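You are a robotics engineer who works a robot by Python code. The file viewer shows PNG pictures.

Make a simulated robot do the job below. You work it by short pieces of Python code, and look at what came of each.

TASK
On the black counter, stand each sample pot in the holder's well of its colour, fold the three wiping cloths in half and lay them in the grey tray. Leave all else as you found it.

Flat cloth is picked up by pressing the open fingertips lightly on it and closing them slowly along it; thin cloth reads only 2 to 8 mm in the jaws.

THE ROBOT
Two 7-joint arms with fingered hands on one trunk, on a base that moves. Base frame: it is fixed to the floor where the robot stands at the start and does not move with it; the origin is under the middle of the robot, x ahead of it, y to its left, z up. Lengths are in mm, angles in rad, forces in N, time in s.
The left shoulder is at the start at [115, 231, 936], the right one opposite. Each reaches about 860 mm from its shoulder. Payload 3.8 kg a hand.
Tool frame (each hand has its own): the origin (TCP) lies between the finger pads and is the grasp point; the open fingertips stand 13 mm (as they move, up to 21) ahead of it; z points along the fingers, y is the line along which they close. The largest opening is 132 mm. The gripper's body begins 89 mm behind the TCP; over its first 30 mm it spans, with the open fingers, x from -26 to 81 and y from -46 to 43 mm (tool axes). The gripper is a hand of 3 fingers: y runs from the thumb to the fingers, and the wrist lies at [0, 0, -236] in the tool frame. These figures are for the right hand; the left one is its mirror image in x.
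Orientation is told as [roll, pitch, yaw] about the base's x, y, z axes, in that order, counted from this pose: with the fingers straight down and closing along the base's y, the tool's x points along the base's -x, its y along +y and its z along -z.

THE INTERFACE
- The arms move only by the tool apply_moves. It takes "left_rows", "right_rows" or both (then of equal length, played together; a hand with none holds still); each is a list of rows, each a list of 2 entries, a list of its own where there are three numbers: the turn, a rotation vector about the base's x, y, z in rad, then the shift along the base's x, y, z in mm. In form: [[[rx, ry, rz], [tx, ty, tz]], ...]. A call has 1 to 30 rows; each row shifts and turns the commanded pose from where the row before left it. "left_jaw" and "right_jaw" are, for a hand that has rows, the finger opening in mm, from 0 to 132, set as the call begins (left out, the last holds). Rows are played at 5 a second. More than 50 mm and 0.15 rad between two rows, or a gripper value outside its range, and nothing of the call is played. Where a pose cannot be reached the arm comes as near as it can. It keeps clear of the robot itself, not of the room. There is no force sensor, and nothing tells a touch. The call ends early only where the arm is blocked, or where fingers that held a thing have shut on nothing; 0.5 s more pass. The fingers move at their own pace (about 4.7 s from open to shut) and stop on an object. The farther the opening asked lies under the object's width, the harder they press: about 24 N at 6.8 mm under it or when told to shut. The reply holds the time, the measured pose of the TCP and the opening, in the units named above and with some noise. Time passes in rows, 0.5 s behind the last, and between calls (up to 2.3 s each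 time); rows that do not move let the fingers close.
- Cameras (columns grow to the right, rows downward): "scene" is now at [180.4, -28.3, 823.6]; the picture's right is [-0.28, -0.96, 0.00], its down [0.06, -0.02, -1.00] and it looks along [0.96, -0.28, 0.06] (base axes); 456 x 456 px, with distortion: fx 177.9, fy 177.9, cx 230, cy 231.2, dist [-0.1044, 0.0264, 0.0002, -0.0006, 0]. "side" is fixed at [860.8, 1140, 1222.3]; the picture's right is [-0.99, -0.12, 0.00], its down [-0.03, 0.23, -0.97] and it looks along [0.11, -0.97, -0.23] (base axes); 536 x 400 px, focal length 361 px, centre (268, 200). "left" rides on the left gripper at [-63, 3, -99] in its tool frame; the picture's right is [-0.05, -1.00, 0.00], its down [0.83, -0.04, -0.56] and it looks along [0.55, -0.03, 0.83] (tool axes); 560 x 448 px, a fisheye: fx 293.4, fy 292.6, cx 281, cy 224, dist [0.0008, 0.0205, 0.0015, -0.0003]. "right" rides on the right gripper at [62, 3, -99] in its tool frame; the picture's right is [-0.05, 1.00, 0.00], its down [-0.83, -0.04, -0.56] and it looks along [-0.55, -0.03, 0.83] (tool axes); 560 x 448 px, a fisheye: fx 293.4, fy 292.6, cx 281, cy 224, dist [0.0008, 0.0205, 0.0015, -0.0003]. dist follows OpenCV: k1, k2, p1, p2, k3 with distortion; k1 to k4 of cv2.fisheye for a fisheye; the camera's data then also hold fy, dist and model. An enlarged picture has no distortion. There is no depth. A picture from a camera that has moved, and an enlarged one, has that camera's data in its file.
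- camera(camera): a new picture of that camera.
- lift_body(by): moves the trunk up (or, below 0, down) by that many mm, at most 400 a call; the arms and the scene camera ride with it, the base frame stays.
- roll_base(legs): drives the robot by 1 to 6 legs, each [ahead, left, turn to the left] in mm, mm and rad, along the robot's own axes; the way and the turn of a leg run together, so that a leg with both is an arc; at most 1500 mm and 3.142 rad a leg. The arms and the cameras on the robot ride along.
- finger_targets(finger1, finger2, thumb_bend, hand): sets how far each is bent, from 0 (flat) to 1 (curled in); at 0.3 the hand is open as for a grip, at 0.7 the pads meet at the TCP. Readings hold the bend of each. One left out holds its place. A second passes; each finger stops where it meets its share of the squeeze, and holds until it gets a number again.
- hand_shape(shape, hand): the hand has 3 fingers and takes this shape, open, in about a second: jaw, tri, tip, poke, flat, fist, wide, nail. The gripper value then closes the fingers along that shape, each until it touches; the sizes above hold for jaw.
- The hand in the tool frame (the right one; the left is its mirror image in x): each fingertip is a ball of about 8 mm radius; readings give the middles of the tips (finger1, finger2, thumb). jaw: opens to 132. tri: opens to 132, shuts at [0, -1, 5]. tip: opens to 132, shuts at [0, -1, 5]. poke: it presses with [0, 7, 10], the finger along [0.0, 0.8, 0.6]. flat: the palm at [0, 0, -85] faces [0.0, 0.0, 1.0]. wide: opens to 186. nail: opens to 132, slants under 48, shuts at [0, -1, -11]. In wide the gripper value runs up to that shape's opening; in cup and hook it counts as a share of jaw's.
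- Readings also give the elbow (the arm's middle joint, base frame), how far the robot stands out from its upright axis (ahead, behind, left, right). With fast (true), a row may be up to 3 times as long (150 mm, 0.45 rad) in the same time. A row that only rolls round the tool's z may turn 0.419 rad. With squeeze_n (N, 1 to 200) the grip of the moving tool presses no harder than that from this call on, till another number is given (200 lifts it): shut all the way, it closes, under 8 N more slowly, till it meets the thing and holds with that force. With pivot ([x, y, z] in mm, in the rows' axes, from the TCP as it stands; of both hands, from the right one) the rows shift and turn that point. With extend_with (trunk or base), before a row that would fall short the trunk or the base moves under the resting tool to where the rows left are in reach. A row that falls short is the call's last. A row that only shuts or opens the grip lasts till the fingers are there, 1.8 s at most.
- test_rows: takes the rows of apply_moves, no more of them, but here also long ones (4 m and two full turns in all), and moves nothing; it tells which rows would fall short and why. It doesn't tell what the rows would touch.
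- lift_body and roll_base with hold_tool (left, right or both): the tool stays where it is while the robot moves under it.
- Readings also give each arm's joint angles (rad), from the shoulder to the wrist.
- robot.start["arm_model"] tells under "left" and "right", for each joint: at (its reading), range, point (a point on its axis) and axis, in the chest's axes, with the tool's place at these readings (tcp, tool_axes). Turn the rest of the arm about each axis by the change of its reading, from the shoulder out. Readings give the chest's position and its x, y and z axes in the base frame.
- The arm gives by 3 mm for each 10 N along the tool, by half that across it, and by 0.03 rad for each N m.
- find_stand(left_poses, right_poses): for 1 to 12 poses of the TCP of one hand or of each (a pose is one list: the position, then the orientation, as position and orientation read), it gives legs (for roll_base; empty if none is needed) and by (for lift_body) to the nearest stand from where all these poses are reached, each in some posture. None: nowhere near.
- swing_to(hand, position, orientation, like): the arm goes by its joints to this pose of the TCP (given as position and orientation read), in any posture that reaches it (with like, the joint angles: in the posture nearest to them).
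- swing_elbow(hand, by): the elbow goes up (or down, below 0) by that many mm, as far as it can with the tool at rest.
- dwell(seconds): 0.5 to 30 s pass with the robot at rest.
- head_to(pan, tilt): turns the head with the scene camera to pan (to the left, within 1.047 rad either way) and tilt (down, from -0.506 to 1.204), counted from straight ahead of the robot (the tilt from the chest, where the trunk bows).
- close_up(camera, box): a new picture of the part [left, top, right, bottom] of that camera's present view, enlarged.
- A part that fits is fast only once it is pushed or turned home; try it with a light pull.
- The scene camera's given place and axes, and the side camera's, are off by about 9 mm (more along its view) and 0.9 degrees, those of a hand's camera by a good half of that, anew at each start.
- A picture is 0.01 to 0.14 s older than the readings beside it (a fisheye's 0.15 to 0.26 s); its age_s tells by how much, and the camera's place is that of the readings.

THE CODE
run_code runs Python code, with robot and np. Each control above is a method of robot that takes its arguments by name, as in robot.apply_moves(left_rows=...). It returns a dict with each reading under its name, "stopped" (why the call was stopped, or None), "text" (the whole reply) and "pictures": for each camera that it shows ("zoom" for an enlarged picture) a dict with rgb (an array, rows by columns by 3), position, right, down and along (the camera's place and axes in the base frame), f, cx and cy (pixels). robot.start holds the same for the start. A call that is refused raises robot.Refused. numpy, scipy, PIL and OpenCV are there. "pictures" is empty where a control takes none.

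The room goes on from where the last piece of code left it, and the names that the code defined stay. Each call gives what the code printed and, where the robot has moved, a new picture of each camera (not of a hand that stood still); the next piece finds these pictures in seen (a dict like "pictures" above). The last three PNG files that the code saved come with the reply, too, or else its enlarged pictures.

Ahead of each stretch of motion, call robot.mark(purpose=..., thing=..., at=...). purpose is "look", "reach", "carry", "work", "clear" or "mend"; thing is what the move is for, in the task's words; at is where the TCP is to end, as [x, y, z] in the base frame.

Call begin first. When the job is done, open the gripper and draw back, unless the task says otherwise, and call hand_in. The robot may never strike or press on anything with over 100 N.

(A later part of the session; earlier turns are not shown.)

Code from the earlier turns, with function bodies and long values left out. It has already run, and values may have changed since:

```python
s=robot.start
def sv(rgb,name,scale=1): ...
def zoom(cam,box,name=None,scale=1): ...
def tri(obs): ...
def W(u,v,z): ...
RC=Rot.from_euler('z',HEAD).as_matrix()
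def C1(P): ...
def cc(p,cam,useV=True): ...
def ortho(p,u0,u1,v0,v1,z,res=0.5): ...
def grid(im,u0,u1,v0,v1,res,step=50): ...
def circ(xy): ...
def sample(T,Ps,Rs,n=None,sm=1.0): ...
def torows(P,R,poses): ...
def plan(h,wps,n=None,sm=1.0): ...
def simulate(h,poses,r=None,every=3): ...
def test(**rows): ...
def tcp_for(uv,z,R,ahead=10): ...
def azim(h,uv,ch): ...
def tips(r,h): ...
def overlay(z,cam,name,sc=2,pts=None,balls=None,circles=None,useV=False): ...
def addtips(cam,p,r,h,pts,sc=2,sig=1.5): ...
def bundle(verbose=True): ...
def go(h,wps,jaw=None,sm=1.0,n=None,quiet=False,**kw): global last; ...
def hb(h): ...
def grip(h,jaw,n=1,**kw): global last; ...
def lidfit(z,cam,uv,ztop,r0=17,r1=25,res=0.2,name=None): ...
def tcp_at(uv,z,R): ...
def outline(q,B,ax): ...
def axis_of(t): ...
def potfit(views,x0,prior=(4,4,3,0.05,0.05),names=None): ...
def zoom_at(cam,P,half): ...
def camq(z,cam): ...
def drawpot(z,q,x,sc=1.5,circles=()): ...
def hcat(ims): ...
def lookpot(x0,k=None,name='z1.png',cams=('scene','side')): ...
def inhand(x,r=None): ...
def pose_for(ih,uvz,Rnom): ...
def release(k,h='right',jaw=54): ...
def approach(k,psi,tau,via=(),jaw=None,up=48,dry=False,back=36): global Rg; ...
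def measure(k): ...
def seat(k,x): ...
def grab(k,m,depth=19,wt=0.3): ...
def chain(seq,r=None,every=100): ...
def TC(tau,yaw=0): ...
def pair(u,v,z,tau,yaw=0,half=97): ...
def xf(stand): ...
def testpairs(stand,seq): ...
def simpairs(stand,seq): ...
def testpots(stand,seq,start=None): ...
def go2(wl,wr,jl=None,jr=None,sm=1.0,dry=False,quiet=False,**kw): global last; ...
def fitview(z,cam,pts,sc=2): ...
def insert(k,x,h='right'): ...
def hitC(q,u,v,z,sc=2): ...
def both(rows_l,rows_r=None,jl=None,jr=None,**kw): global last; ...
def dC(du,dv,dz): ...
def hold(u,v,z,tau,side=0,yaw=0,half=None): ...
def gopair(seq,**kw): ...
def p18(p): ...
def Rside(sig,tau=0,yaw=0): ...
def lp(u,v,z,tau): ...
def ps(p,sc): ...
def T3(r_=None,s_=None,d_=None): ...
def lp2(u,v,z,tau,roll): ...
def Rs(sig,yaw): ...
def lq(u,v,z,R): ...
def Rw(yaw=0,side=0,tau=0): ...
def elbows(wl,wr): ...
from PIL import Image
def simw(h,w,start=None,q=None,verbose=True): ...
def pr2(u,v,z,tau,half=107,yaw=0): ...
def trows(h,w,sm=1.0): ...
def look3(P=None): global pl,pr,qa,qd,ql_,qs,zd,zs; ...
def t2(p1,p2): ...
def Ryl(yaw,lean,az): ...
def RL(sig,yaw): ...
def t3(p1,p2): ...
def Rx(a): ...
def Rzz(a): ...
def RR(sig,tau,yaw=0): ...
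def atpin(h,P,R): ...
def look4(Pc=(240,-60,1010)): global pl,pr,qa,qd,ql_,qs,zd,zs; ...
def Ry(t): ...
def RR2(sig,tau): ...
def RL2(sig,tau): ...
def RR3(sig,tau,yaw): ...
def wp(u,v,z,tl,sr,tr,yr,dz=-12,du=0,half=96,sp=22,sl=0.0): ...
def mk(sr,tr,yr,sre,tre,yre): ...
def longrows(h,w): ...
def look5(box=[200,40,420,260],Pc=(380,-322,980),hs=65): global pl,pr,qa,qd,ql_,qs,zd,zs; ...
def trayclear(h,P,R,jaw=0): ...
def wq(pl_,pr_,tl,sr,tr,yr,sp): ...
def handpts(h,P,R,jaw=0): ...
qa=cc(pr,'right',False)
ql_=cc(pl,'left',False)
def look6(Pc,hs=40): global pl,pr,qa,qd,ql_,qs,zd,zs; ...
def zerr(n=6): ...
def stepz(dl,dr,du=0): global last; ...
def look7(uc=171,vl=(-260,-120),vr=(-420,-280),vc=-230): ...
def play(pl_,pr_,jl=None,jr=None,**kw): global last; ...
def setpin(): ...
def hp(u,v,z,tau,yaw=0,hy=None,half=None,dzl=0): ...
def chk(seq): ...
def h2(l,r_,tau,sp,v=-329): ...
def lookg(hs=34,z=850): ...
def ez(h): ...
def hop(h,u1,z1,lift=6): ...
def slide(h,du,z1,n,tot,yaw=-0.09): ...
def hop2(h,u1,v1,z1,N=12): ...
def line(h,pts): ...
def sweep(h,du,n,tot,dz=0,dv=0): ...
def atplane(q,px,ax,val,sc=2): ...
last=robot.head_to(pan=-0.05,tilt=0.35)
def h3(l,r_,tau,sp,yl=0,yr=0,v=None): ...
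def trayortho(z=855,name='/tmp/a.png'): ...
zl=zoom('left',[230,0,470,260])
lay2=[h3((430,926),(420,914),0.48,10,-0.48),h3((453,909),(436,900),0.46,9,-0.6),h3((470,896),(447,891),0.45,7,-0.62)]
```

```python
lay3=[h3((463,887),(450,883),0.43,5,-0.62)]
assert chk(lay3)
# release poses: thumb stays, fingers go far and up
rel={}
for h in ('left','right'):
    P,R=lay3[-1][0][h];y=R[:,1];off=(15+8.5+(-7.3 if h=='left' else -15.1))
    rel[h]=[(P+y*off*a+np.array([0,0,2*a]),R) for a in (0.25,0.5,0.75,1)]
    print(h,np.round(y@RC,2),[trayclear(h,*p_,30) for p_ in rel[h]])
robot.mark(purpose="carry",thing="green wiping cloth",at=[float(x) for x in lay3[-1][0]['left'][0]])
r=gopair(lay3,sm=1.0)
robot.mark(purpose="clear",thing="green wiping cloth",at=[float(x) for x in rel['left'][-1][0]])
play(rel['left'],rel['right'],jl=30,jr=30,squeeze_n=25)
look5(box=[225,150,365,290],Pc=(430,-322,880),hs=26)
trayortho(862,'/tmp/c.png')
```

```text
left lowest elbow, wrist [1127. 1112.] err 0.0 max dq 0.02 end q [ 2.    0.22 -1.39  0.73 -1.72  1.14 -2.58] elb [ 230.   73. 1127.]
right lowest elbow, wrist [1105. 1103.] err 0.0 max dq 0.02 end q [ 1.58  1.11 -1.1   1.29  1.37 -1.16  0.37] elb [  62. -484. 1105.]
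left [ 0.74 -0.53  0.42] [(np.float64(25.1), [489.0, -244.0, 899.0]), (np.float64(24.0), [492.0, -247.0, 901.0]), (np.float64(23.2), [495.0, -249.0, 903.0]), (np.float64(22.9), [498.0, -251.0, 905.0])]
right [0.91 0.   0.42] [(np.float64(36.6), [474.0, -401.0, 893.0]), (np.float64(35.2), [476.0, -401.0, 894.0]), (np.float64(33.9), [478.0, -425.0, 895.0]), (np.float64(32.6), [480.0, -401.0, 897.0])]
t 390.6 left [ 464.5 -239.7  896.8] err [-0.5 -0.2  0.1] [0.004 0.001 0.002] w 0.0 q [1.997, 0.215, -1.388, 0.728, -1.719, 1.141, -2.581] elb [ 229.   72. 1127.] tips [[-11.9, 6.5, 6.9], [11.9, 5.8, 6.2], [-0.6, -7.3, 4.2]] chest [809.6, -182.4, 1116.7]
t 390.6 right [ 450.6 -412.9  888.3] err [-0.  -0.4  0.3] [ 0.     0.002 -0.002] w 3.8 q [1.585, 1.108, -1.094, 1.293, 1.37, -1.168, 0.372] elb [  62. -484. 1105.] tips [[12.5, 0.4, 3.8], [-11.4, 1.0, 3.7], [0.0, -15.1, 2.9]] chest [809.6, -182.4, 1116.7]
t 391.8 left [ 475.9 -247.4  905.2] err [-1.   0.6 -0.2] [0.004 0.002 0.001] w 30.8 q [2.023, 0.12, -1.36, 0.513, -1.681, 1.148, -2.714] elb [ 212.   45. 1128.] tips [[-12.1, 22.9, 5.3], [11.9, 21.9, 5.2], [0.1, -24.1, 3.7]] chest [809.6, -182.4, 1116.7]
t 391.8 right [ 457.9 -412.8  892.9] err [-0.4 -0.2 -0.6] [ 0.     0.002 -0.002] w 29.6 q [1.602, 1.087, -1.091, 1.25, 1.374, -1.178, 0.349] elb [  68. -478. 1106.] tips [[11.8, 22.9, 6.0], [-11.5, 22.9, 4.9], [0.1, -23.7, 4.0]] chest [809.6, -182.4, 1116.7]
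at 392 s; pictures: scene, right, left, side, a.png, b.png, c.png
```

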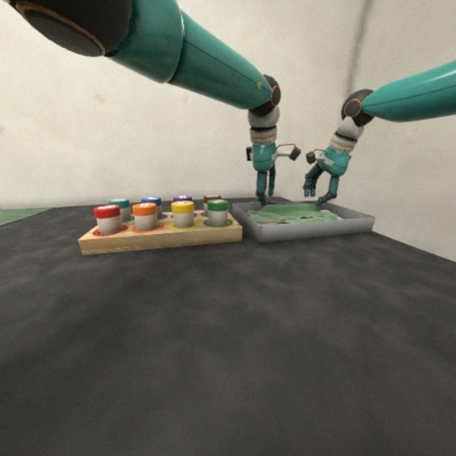

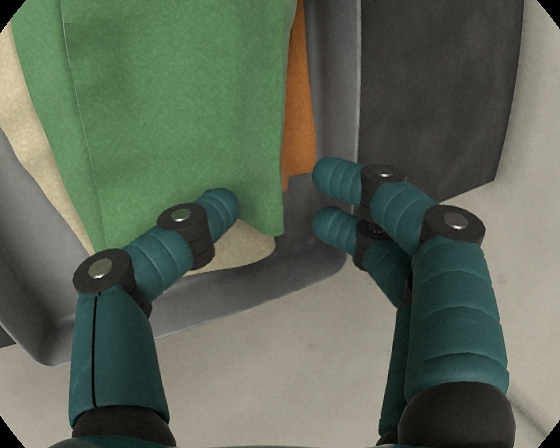

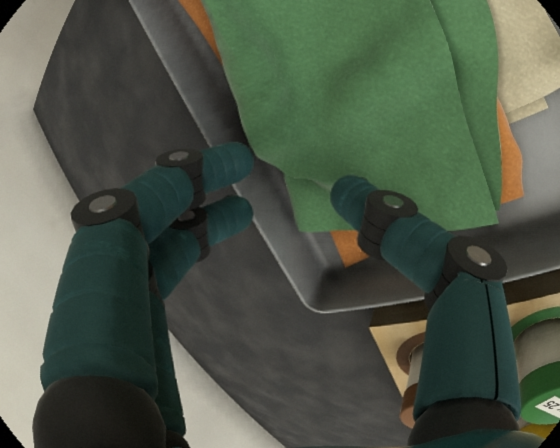

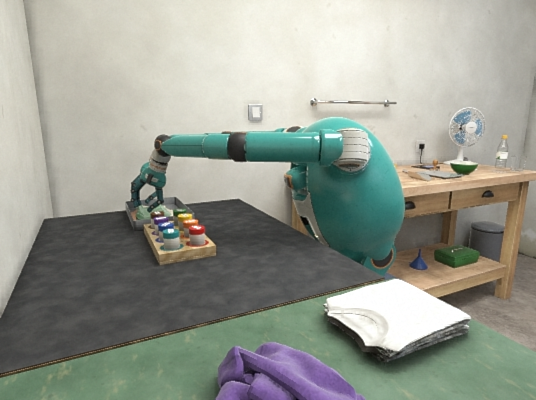

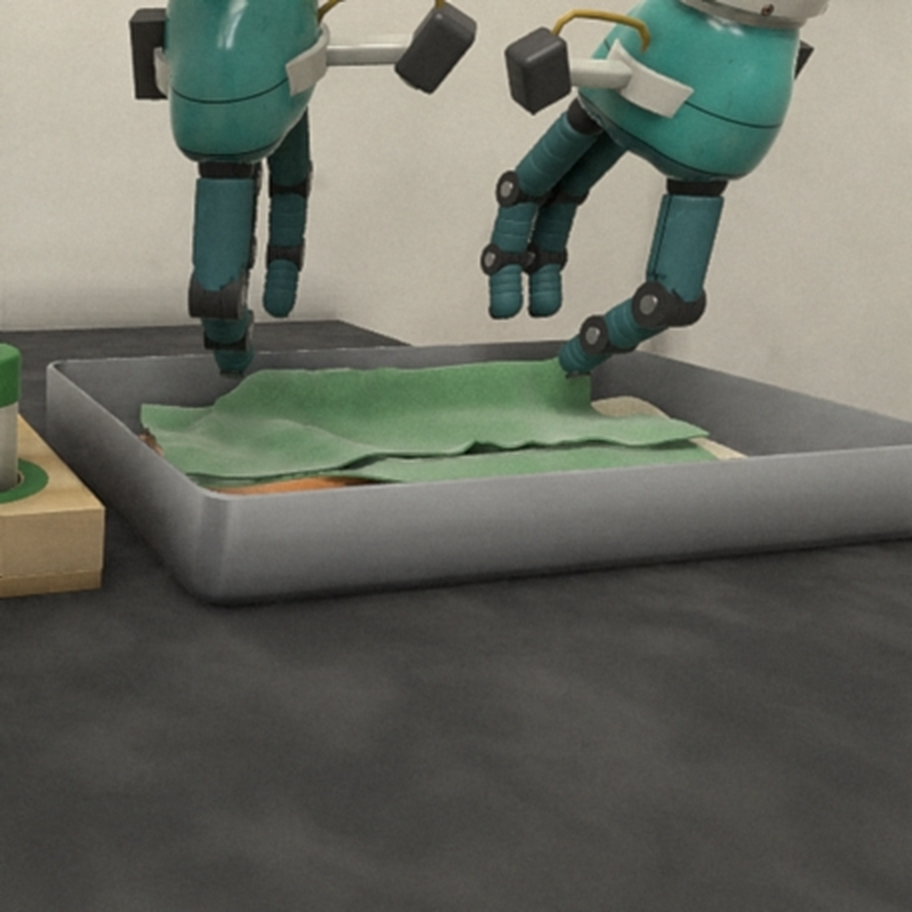

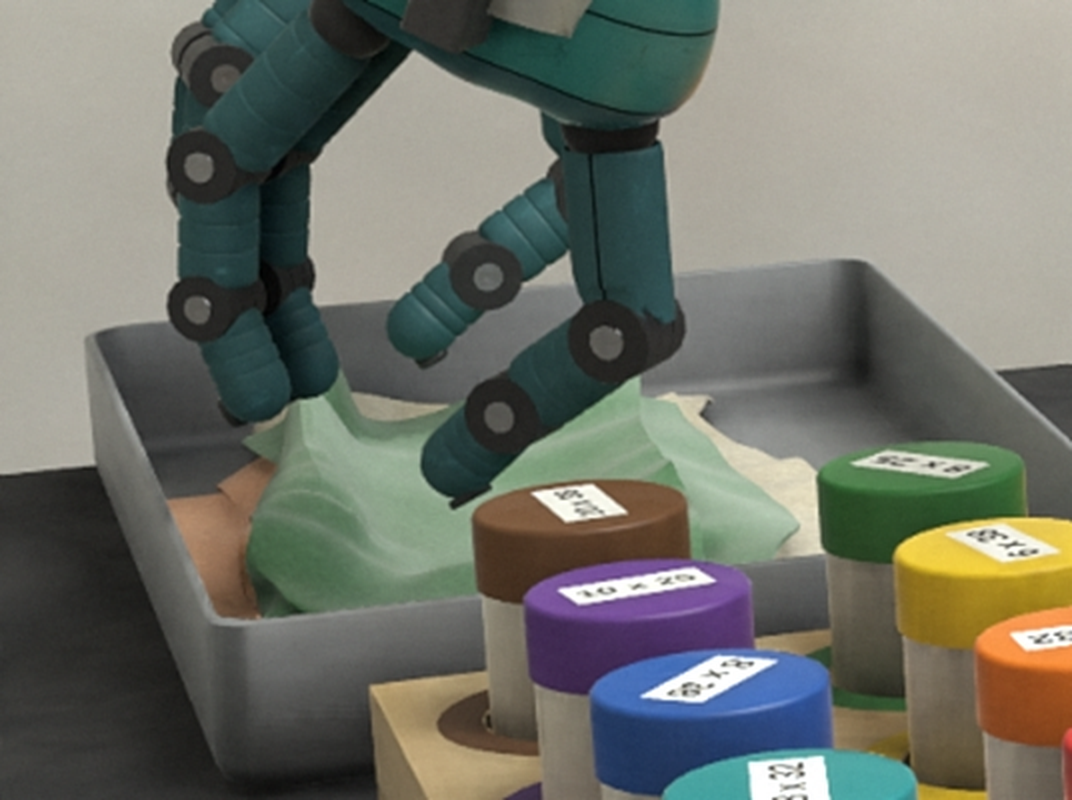

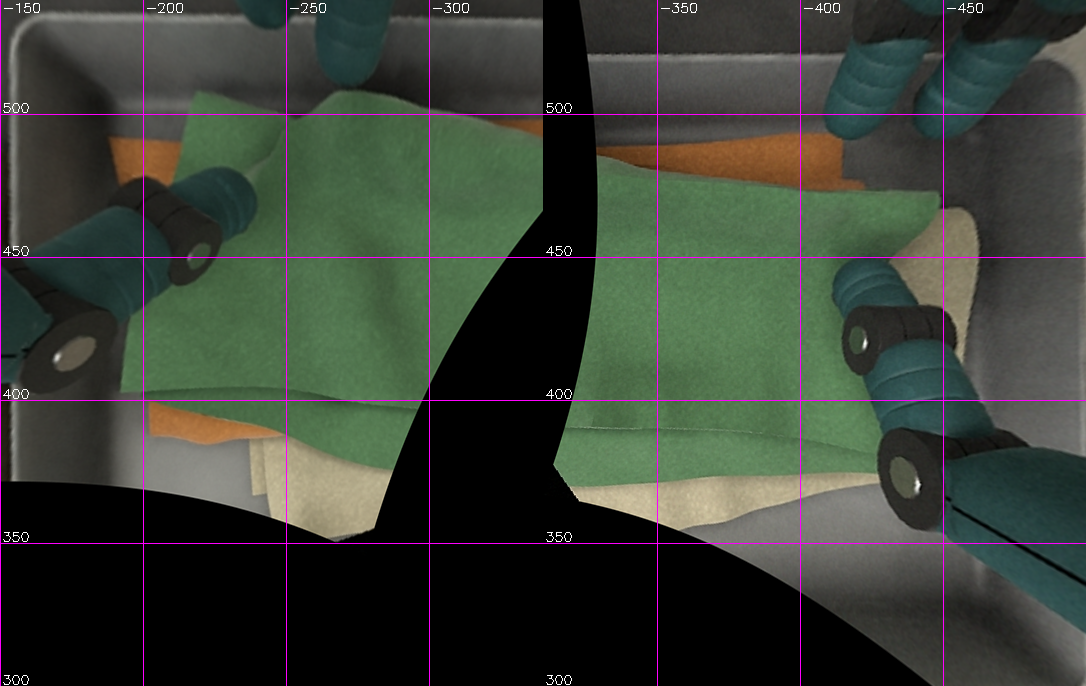

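```python
zs=zoom('scene',[240,180,340,280]);qs=camq(zs,'scene');sv(zs['rgb'],'/tmp/a.png',2)
zd=zoom_at('side',W(465,-322,868),16);qd=camq(zd,'side');sv(zd['rgb'],'/tmp/b.png',2)
zr=zoom('right',[130,20,370,280]);sv(zr['rgb'],'/tmp/c.png',1.8)
```

```text
at 392 s; pictures: a.png, b.png, c.png
```

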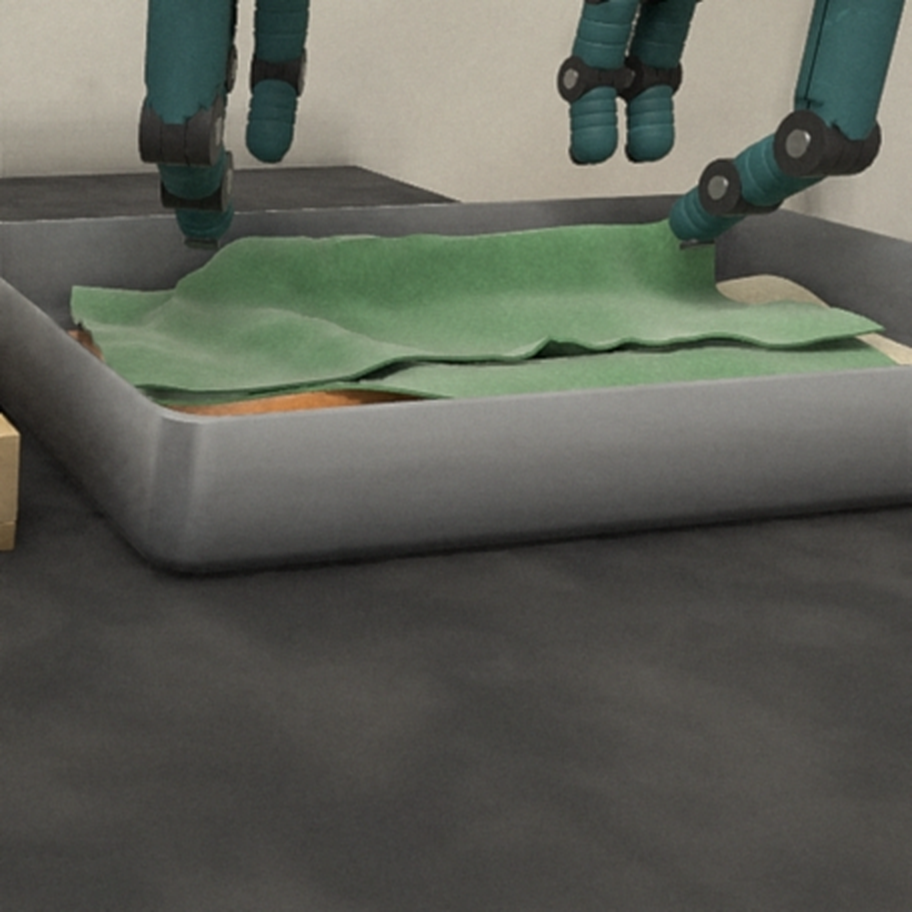

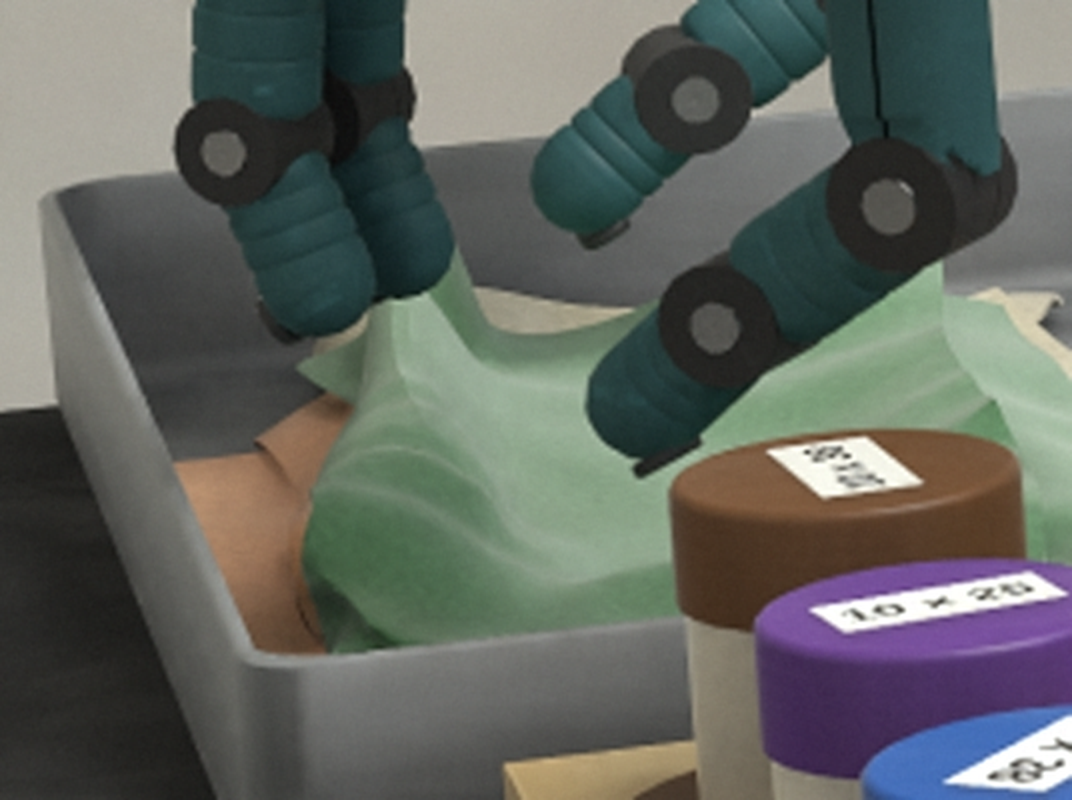

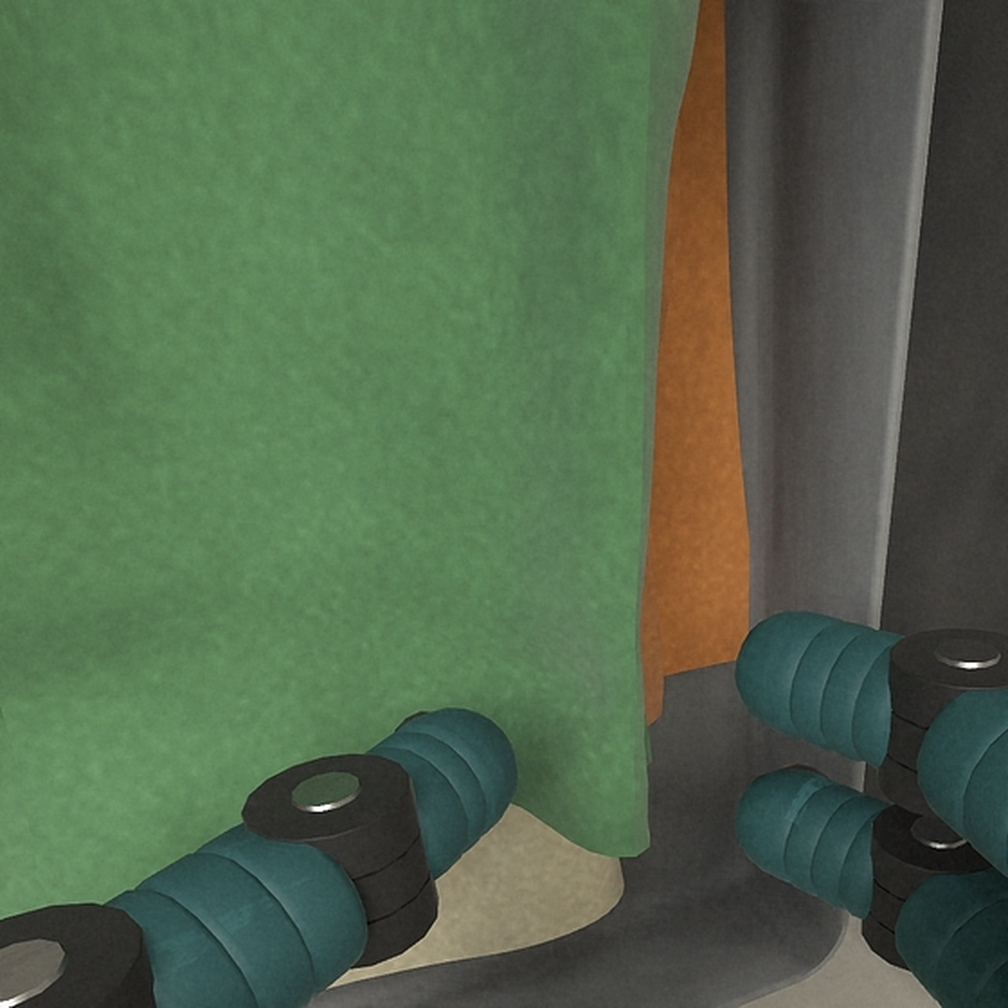

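```python
qr=camq(zr,'right') if False else None
def TT(obs):
    X,e=tri(obs);return np.round(C1(X),1),e
def rz(px,box=(130,20,370,280),sc=1.8):
    # zoom pixel -> ray via zoom camera data
    return ps(px,sc)
qzr=cc(zr,'right',True)
try:
    print('crest right end',TT([(qs,*ps((672,221),2)),(qzr,*ps((641,855),1.8))]))
except Exception as e: print(e)
print('fold left corner',TT([(qs,*ps((73,287),2)),(ql_,301,231)]))
print('top near-left corner',TT([(qs,*ps((135,387),2)),(ql_,497,223)]))
print('top near-right corner',T3(None,(884,328),(942,262)))
print('far lobe tip',[atplane(qd,(298,370),1,v) for v in (-430,-445)])
for u in (470,480,490,500): print(u,[atplane(qs,p_,0,u) for p_ in ((240,238),(420,235),(580,226))])
print('far rim',[atplane(qs,p_,0,522) for p_ in ((100,220),(500,200))])
```

```text
crest right end (array([ 466.4, -428.9,  880.7]), [6.0, 6.0])
fold left corner (array([ 510.3, -216.7,  856.2]), [1.0, 1.0])
top near-left corner (array([ 401.3, -193.1,  857.1]), [3.9, 3.9])
top near-right corner (array([ 387.8, -438.2,  860.1]), [1.4, 1.4])
far lobe tip [array([ 490.9, -430. ,  853.6]), array([ 489.6, -445. ,  850. ])]
470 [array([ 470. , -259.4,  879.8]), array([ 470. , -325.4,  877.9]), array([ 470. , -387.4,  878.4])]
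480 [array([ 480. , -264.4,  877.4]), array([ 480. , -331.9,  875.5]), array([ 480. , -395.2,  876. ])]
490 [array([ 490. , -269.4,  875. ]), array([ 490. , -338.3,  873.1]), array([ 490. , -403.1,  873.5])]
500 [array([ 500. , -274.4,  872.6]), array([ 500. , -344.8,  870.6]), array([ 500. , -410.9,  871.1])]
far rim [array([ 522. , -230.8,  876.2]), array([ 522. , -391.1,  877.3])]
at 392 s; pictures: none, as the robot has not moved
```

```python
wl=[(W(466,-244,935),TC(0.43,-0.55),11),(W(400,-240,990),TC(0.42,-0.3),24),(W(300,-235,1025),TC(0.4,-0.1),28)]
wr=[(W(452,-413,925),TC(0.43,0),11),(W(395,-418,985),TC(0.42,0),24),(W(300,-425,1025),TC(0.4,0),28)]
for h,w in (('left',wl),('right',wr)):
    simw(h,w);print([trayclear(h,p_,R_,90)[0] for p_,R_,_ in w])
robot.mark(purpose="clear",thing="green wiping cloth",at=[float(x) for x in wl[-1][0]])
r=go2(wl,wr,jl=100,jr=100,sm=1.4)
look5(box=[225,150,385,310],Pc=(430,-322,870),hs=26)
o=grid(ortho(ql_,290,550,-500,-140,858,0.4),290,550,-500,-140,0.4);o2=grid(ortho(qa,290,550,-500,-140,858,0.4),290,550,-500,-140,0.4)
Image.fromarray(np.vstack([o,o2])).save('/tmp/c.png')
```

```text
left lowest elbow, wrist [1130. 1123.] err 0.0 max dq 0.14 end q [ 2.29  0.29 -1.35  1.28 -1.65  1.59 -1.57] elb [ 212.   73. 1229.]
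[np.float64(42.6), np.float64(79.7), np.float64(121.0)]
right lowest elbow, wrist [1107. 1111.] err 0.0 max dq 0.08 end q [ 1.64  1.59 -0.95  1.85  1.62 -1.39  0.51] elb [ -61. -543. 1186.]
[np.float64(54.2), np.float64(76.7), np.float64(122.9)]
t 395.1 left [ 299.8 -235.1 1025.1] err [-0.2 -0.1  0.1] [-0.002 -0.002  0.001] w 99.2 q [2.293, 0.291, -1.358, 1.279, -1.651, 1.585, -1.567] elb [ 212.   73. 1230.] tips [[-12.1, 58.4, 5.2], [11.5, 57.9, 5.5], [0.1, -58.9, 4.0]] chest [809.7, -182.3, 1116.1]
t 395.1 right [ 299.8 -425.2 1025. ] err [-0.2 -0.2  0. ] [ 0.003 -0.003 -0.003] w 98.8 q [1.628, 1.593, -0.934, 1.852, 1.616, -1.391, 0.515] elb [ -61. -543. 1184.] tips [[12.0, 58.4, 4.9], [-10.8, 58.6, 5.0], [0.3, -59.2, 4.1]] chest [809.7, -182.3, 1116.1]
at 395 s; pictures: scene, right, left, side, a.png, b.png, c.png
```

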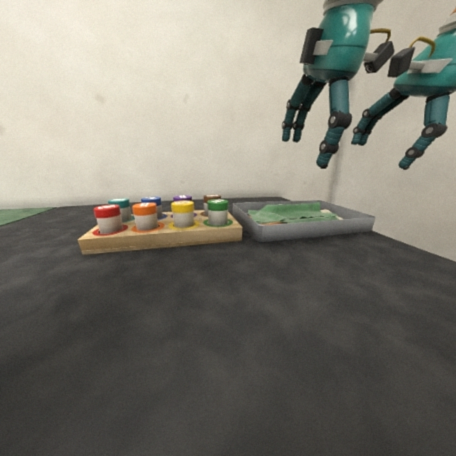

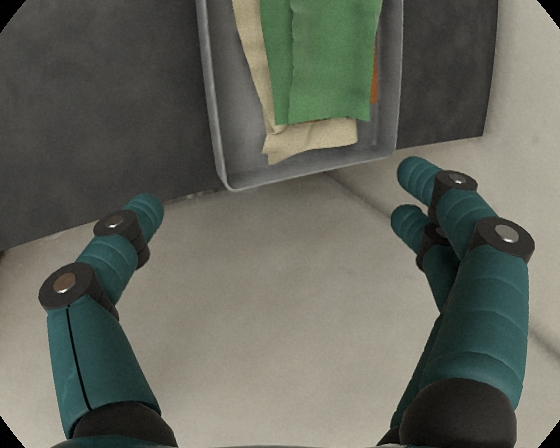

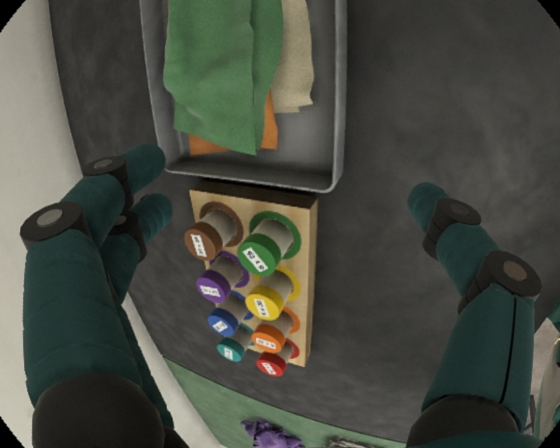

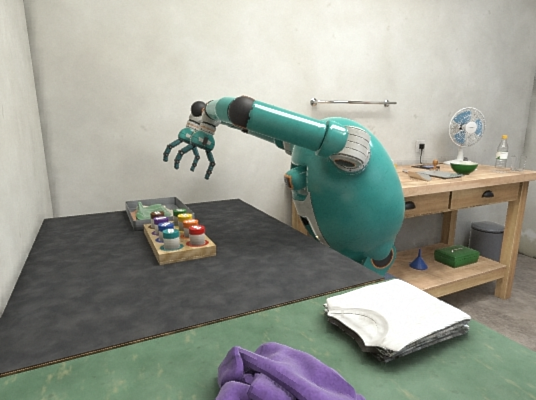

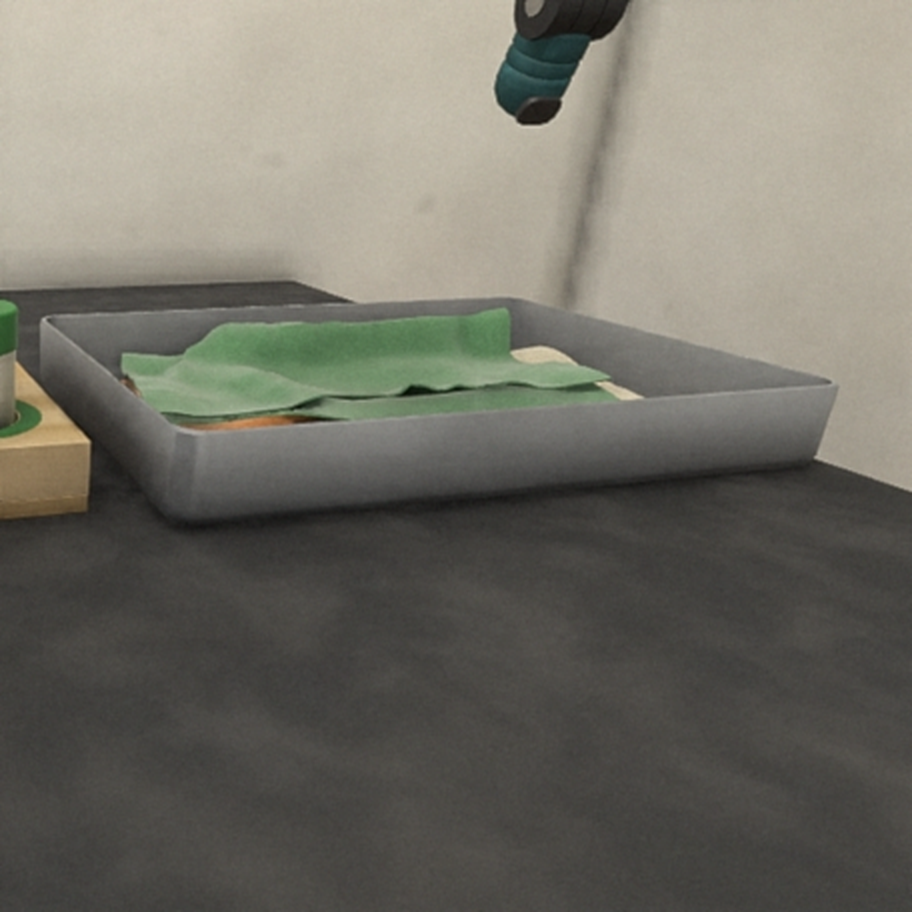

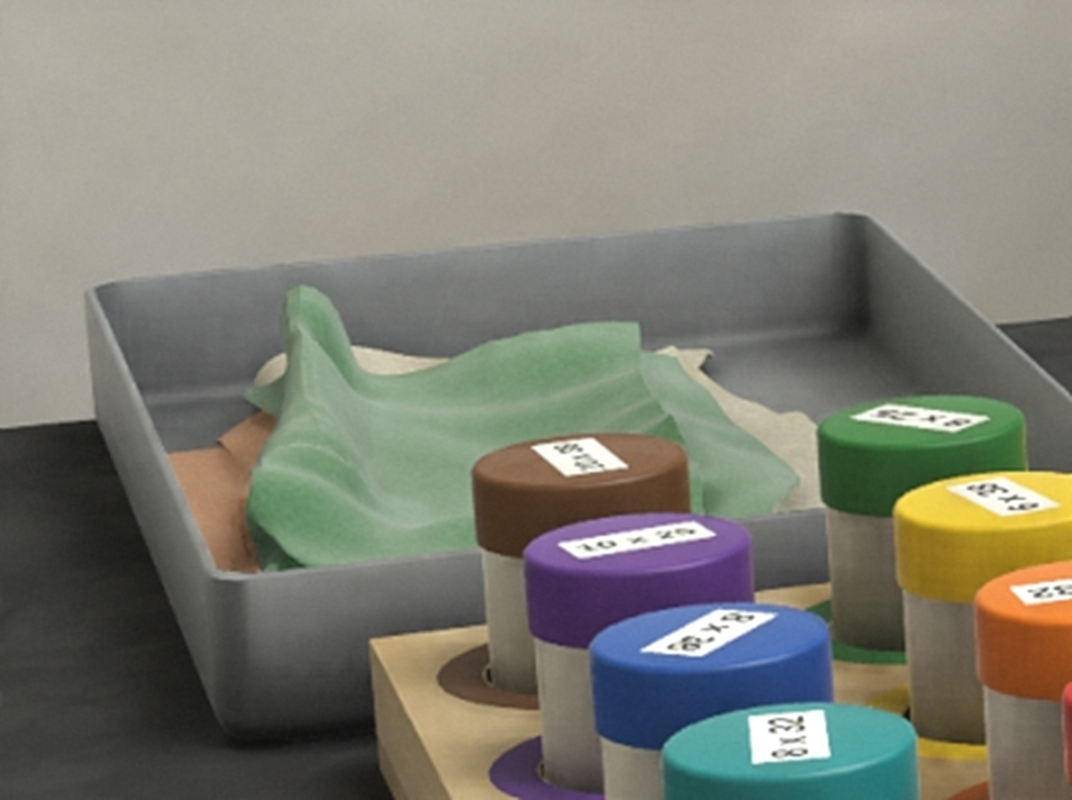

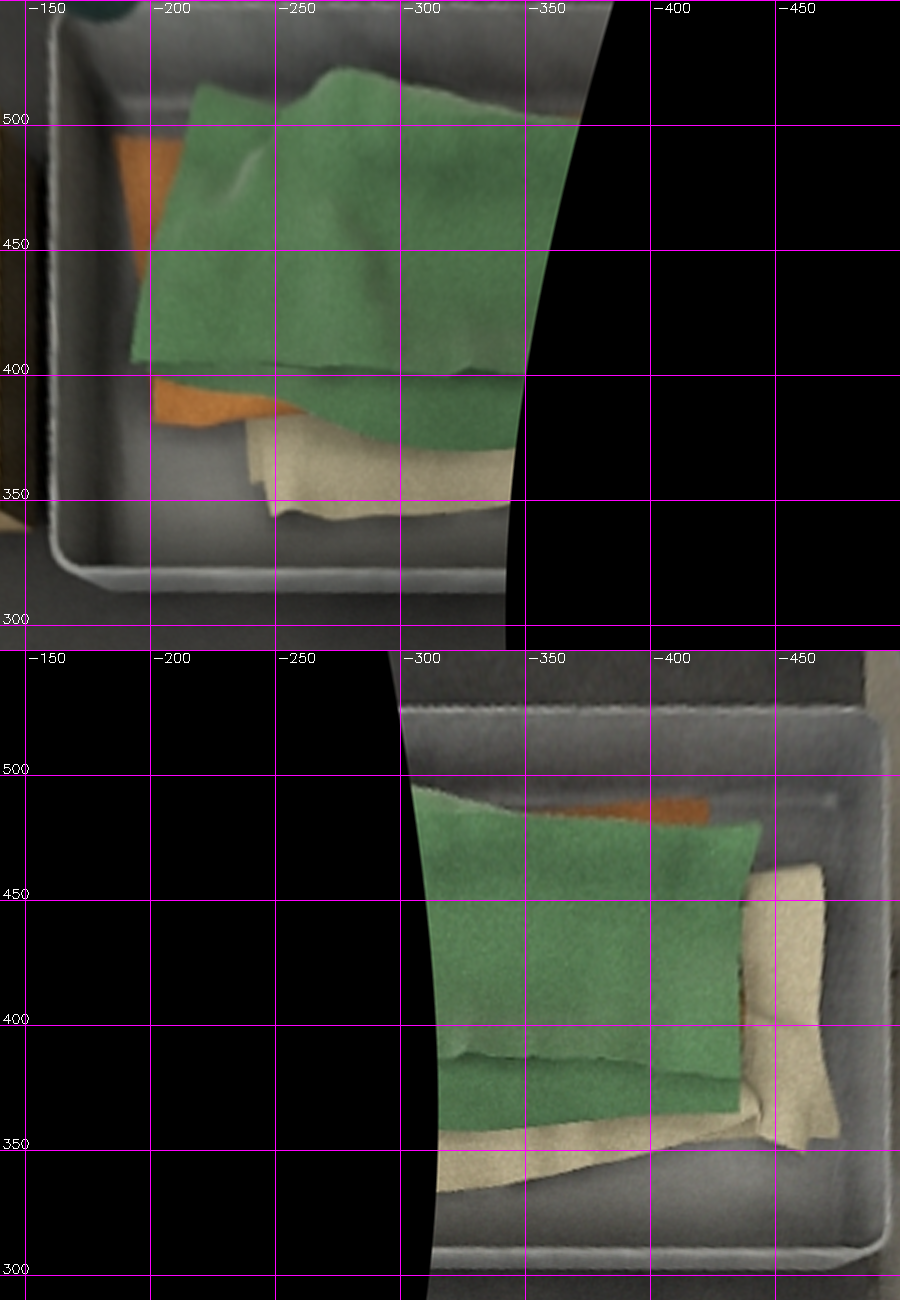

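```python
zl=zoom('left',[160,170,370,390]);sv(zl['rgb'],'/tmp/a.png',1.8)
zs2=zoom('scene',[70,140,250,320]);sv(zs2['rgb'],'/tmp/b.png',2)
a0=s['pictures']['side']['rgb'];a1=robot.camera(camera='side')['pictures']['side']['rgb']
df=np.clip(np.abs(a0.astype(int)-a1.astype(int))*3,0,255).astype(np.uint8)
Image.fromarray(np.vstack([np.hstack([a0,a1]),np.hstack([df,df*0])])).resize((1608,1200)).save('/tmp/c.png')
```

```text
at 395 s; pictures: a.png, b.png, c.png
```

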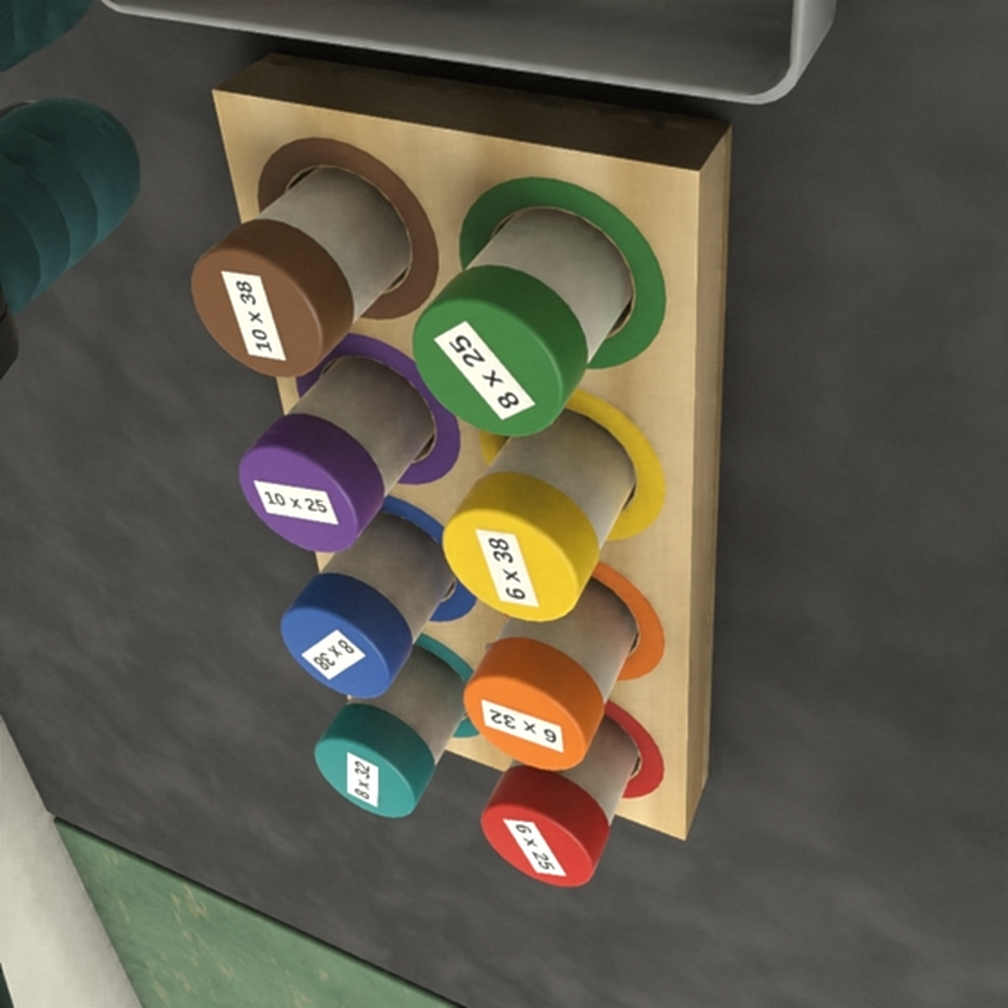

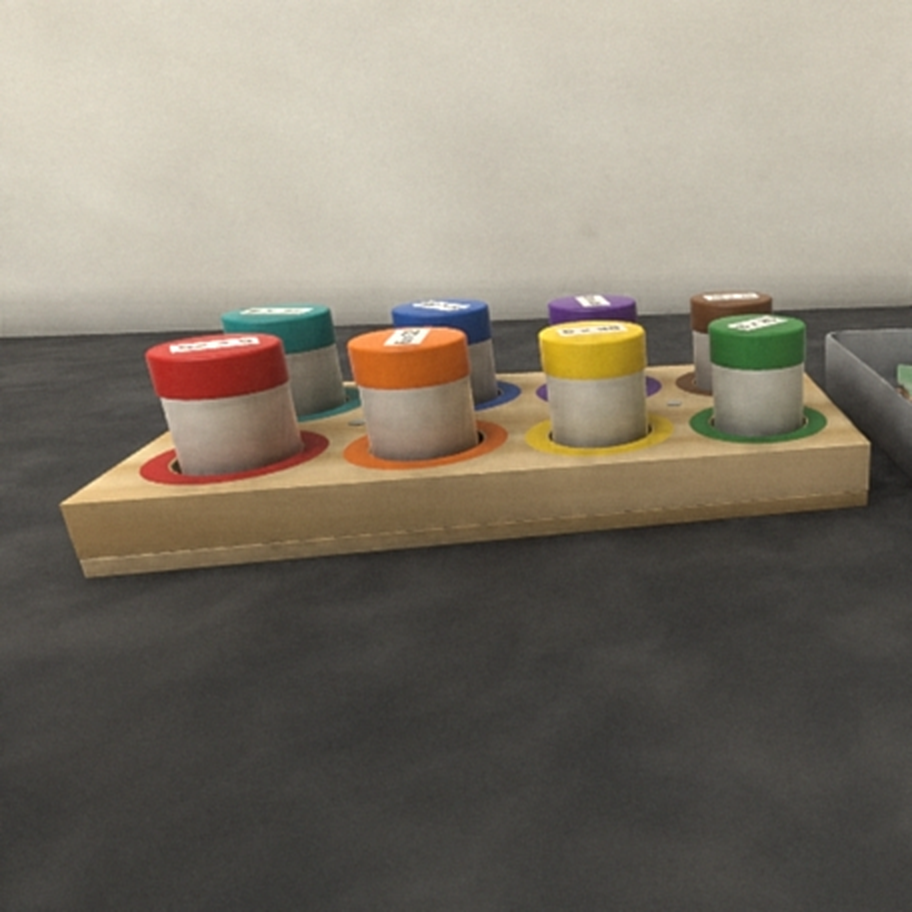

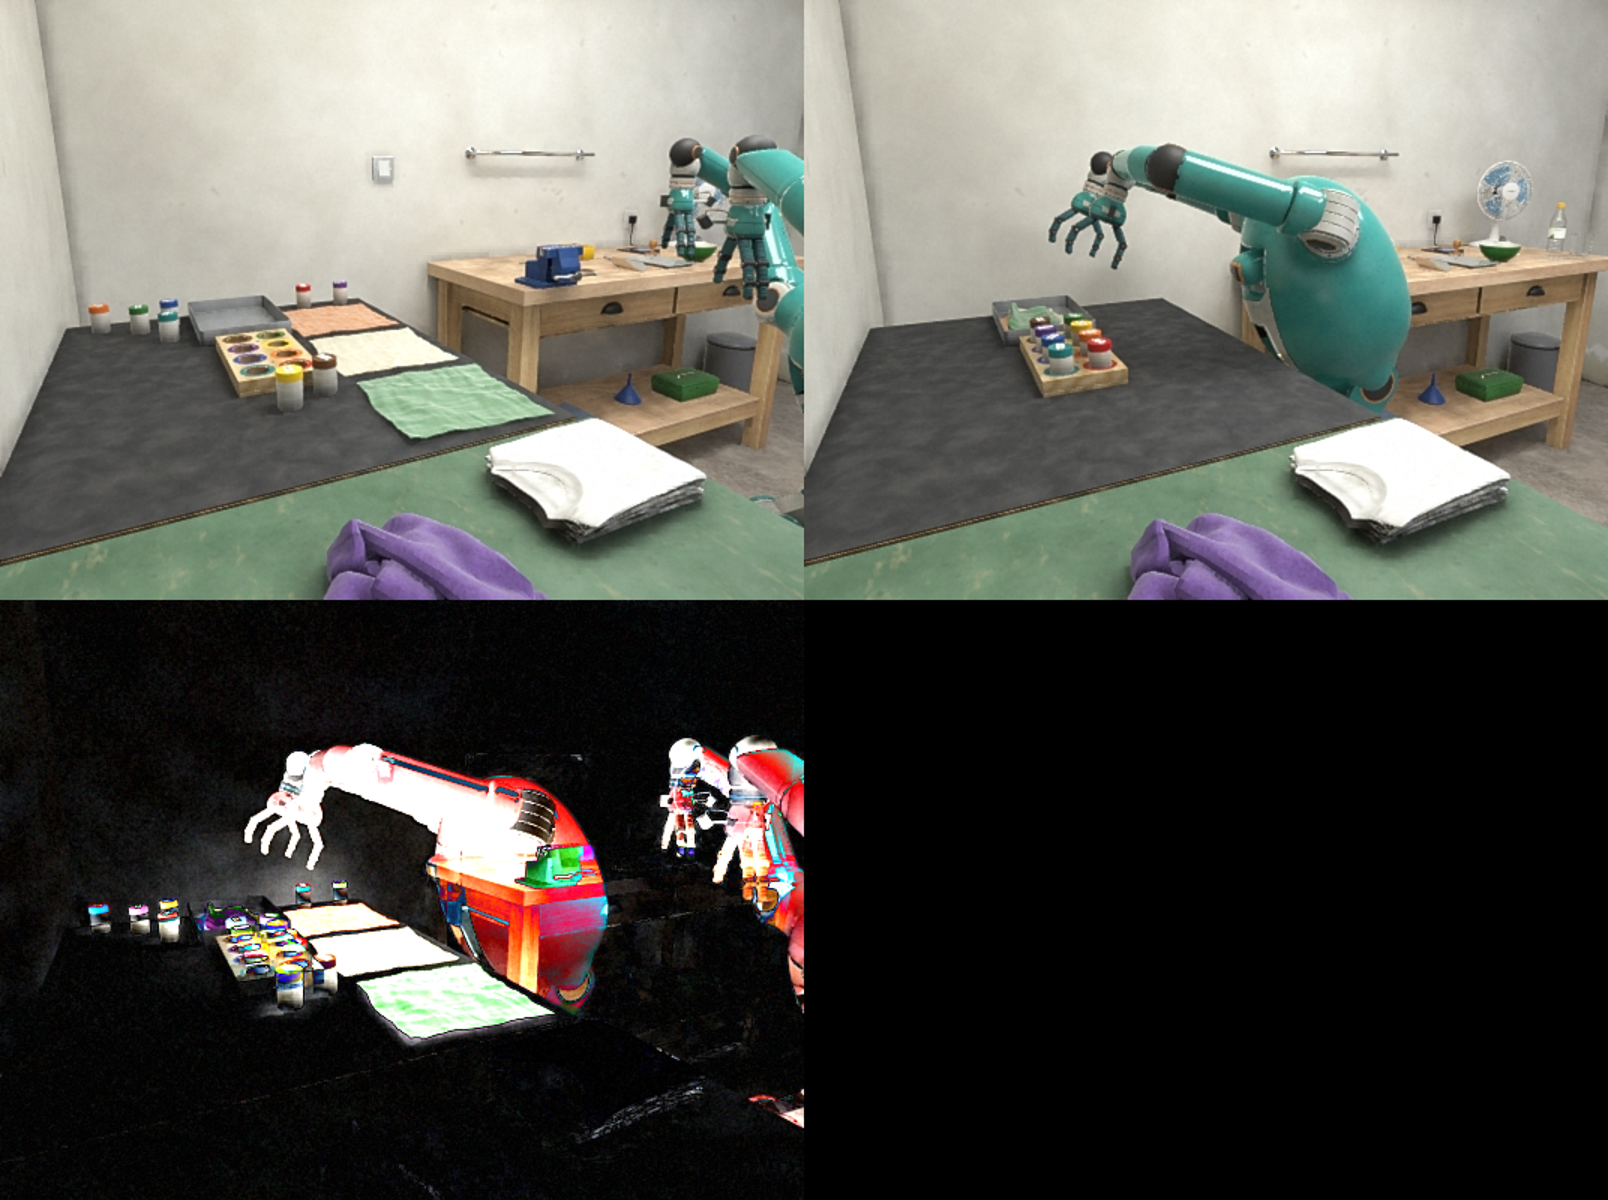

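Request:
hand_in()

```text
Handed in.
```

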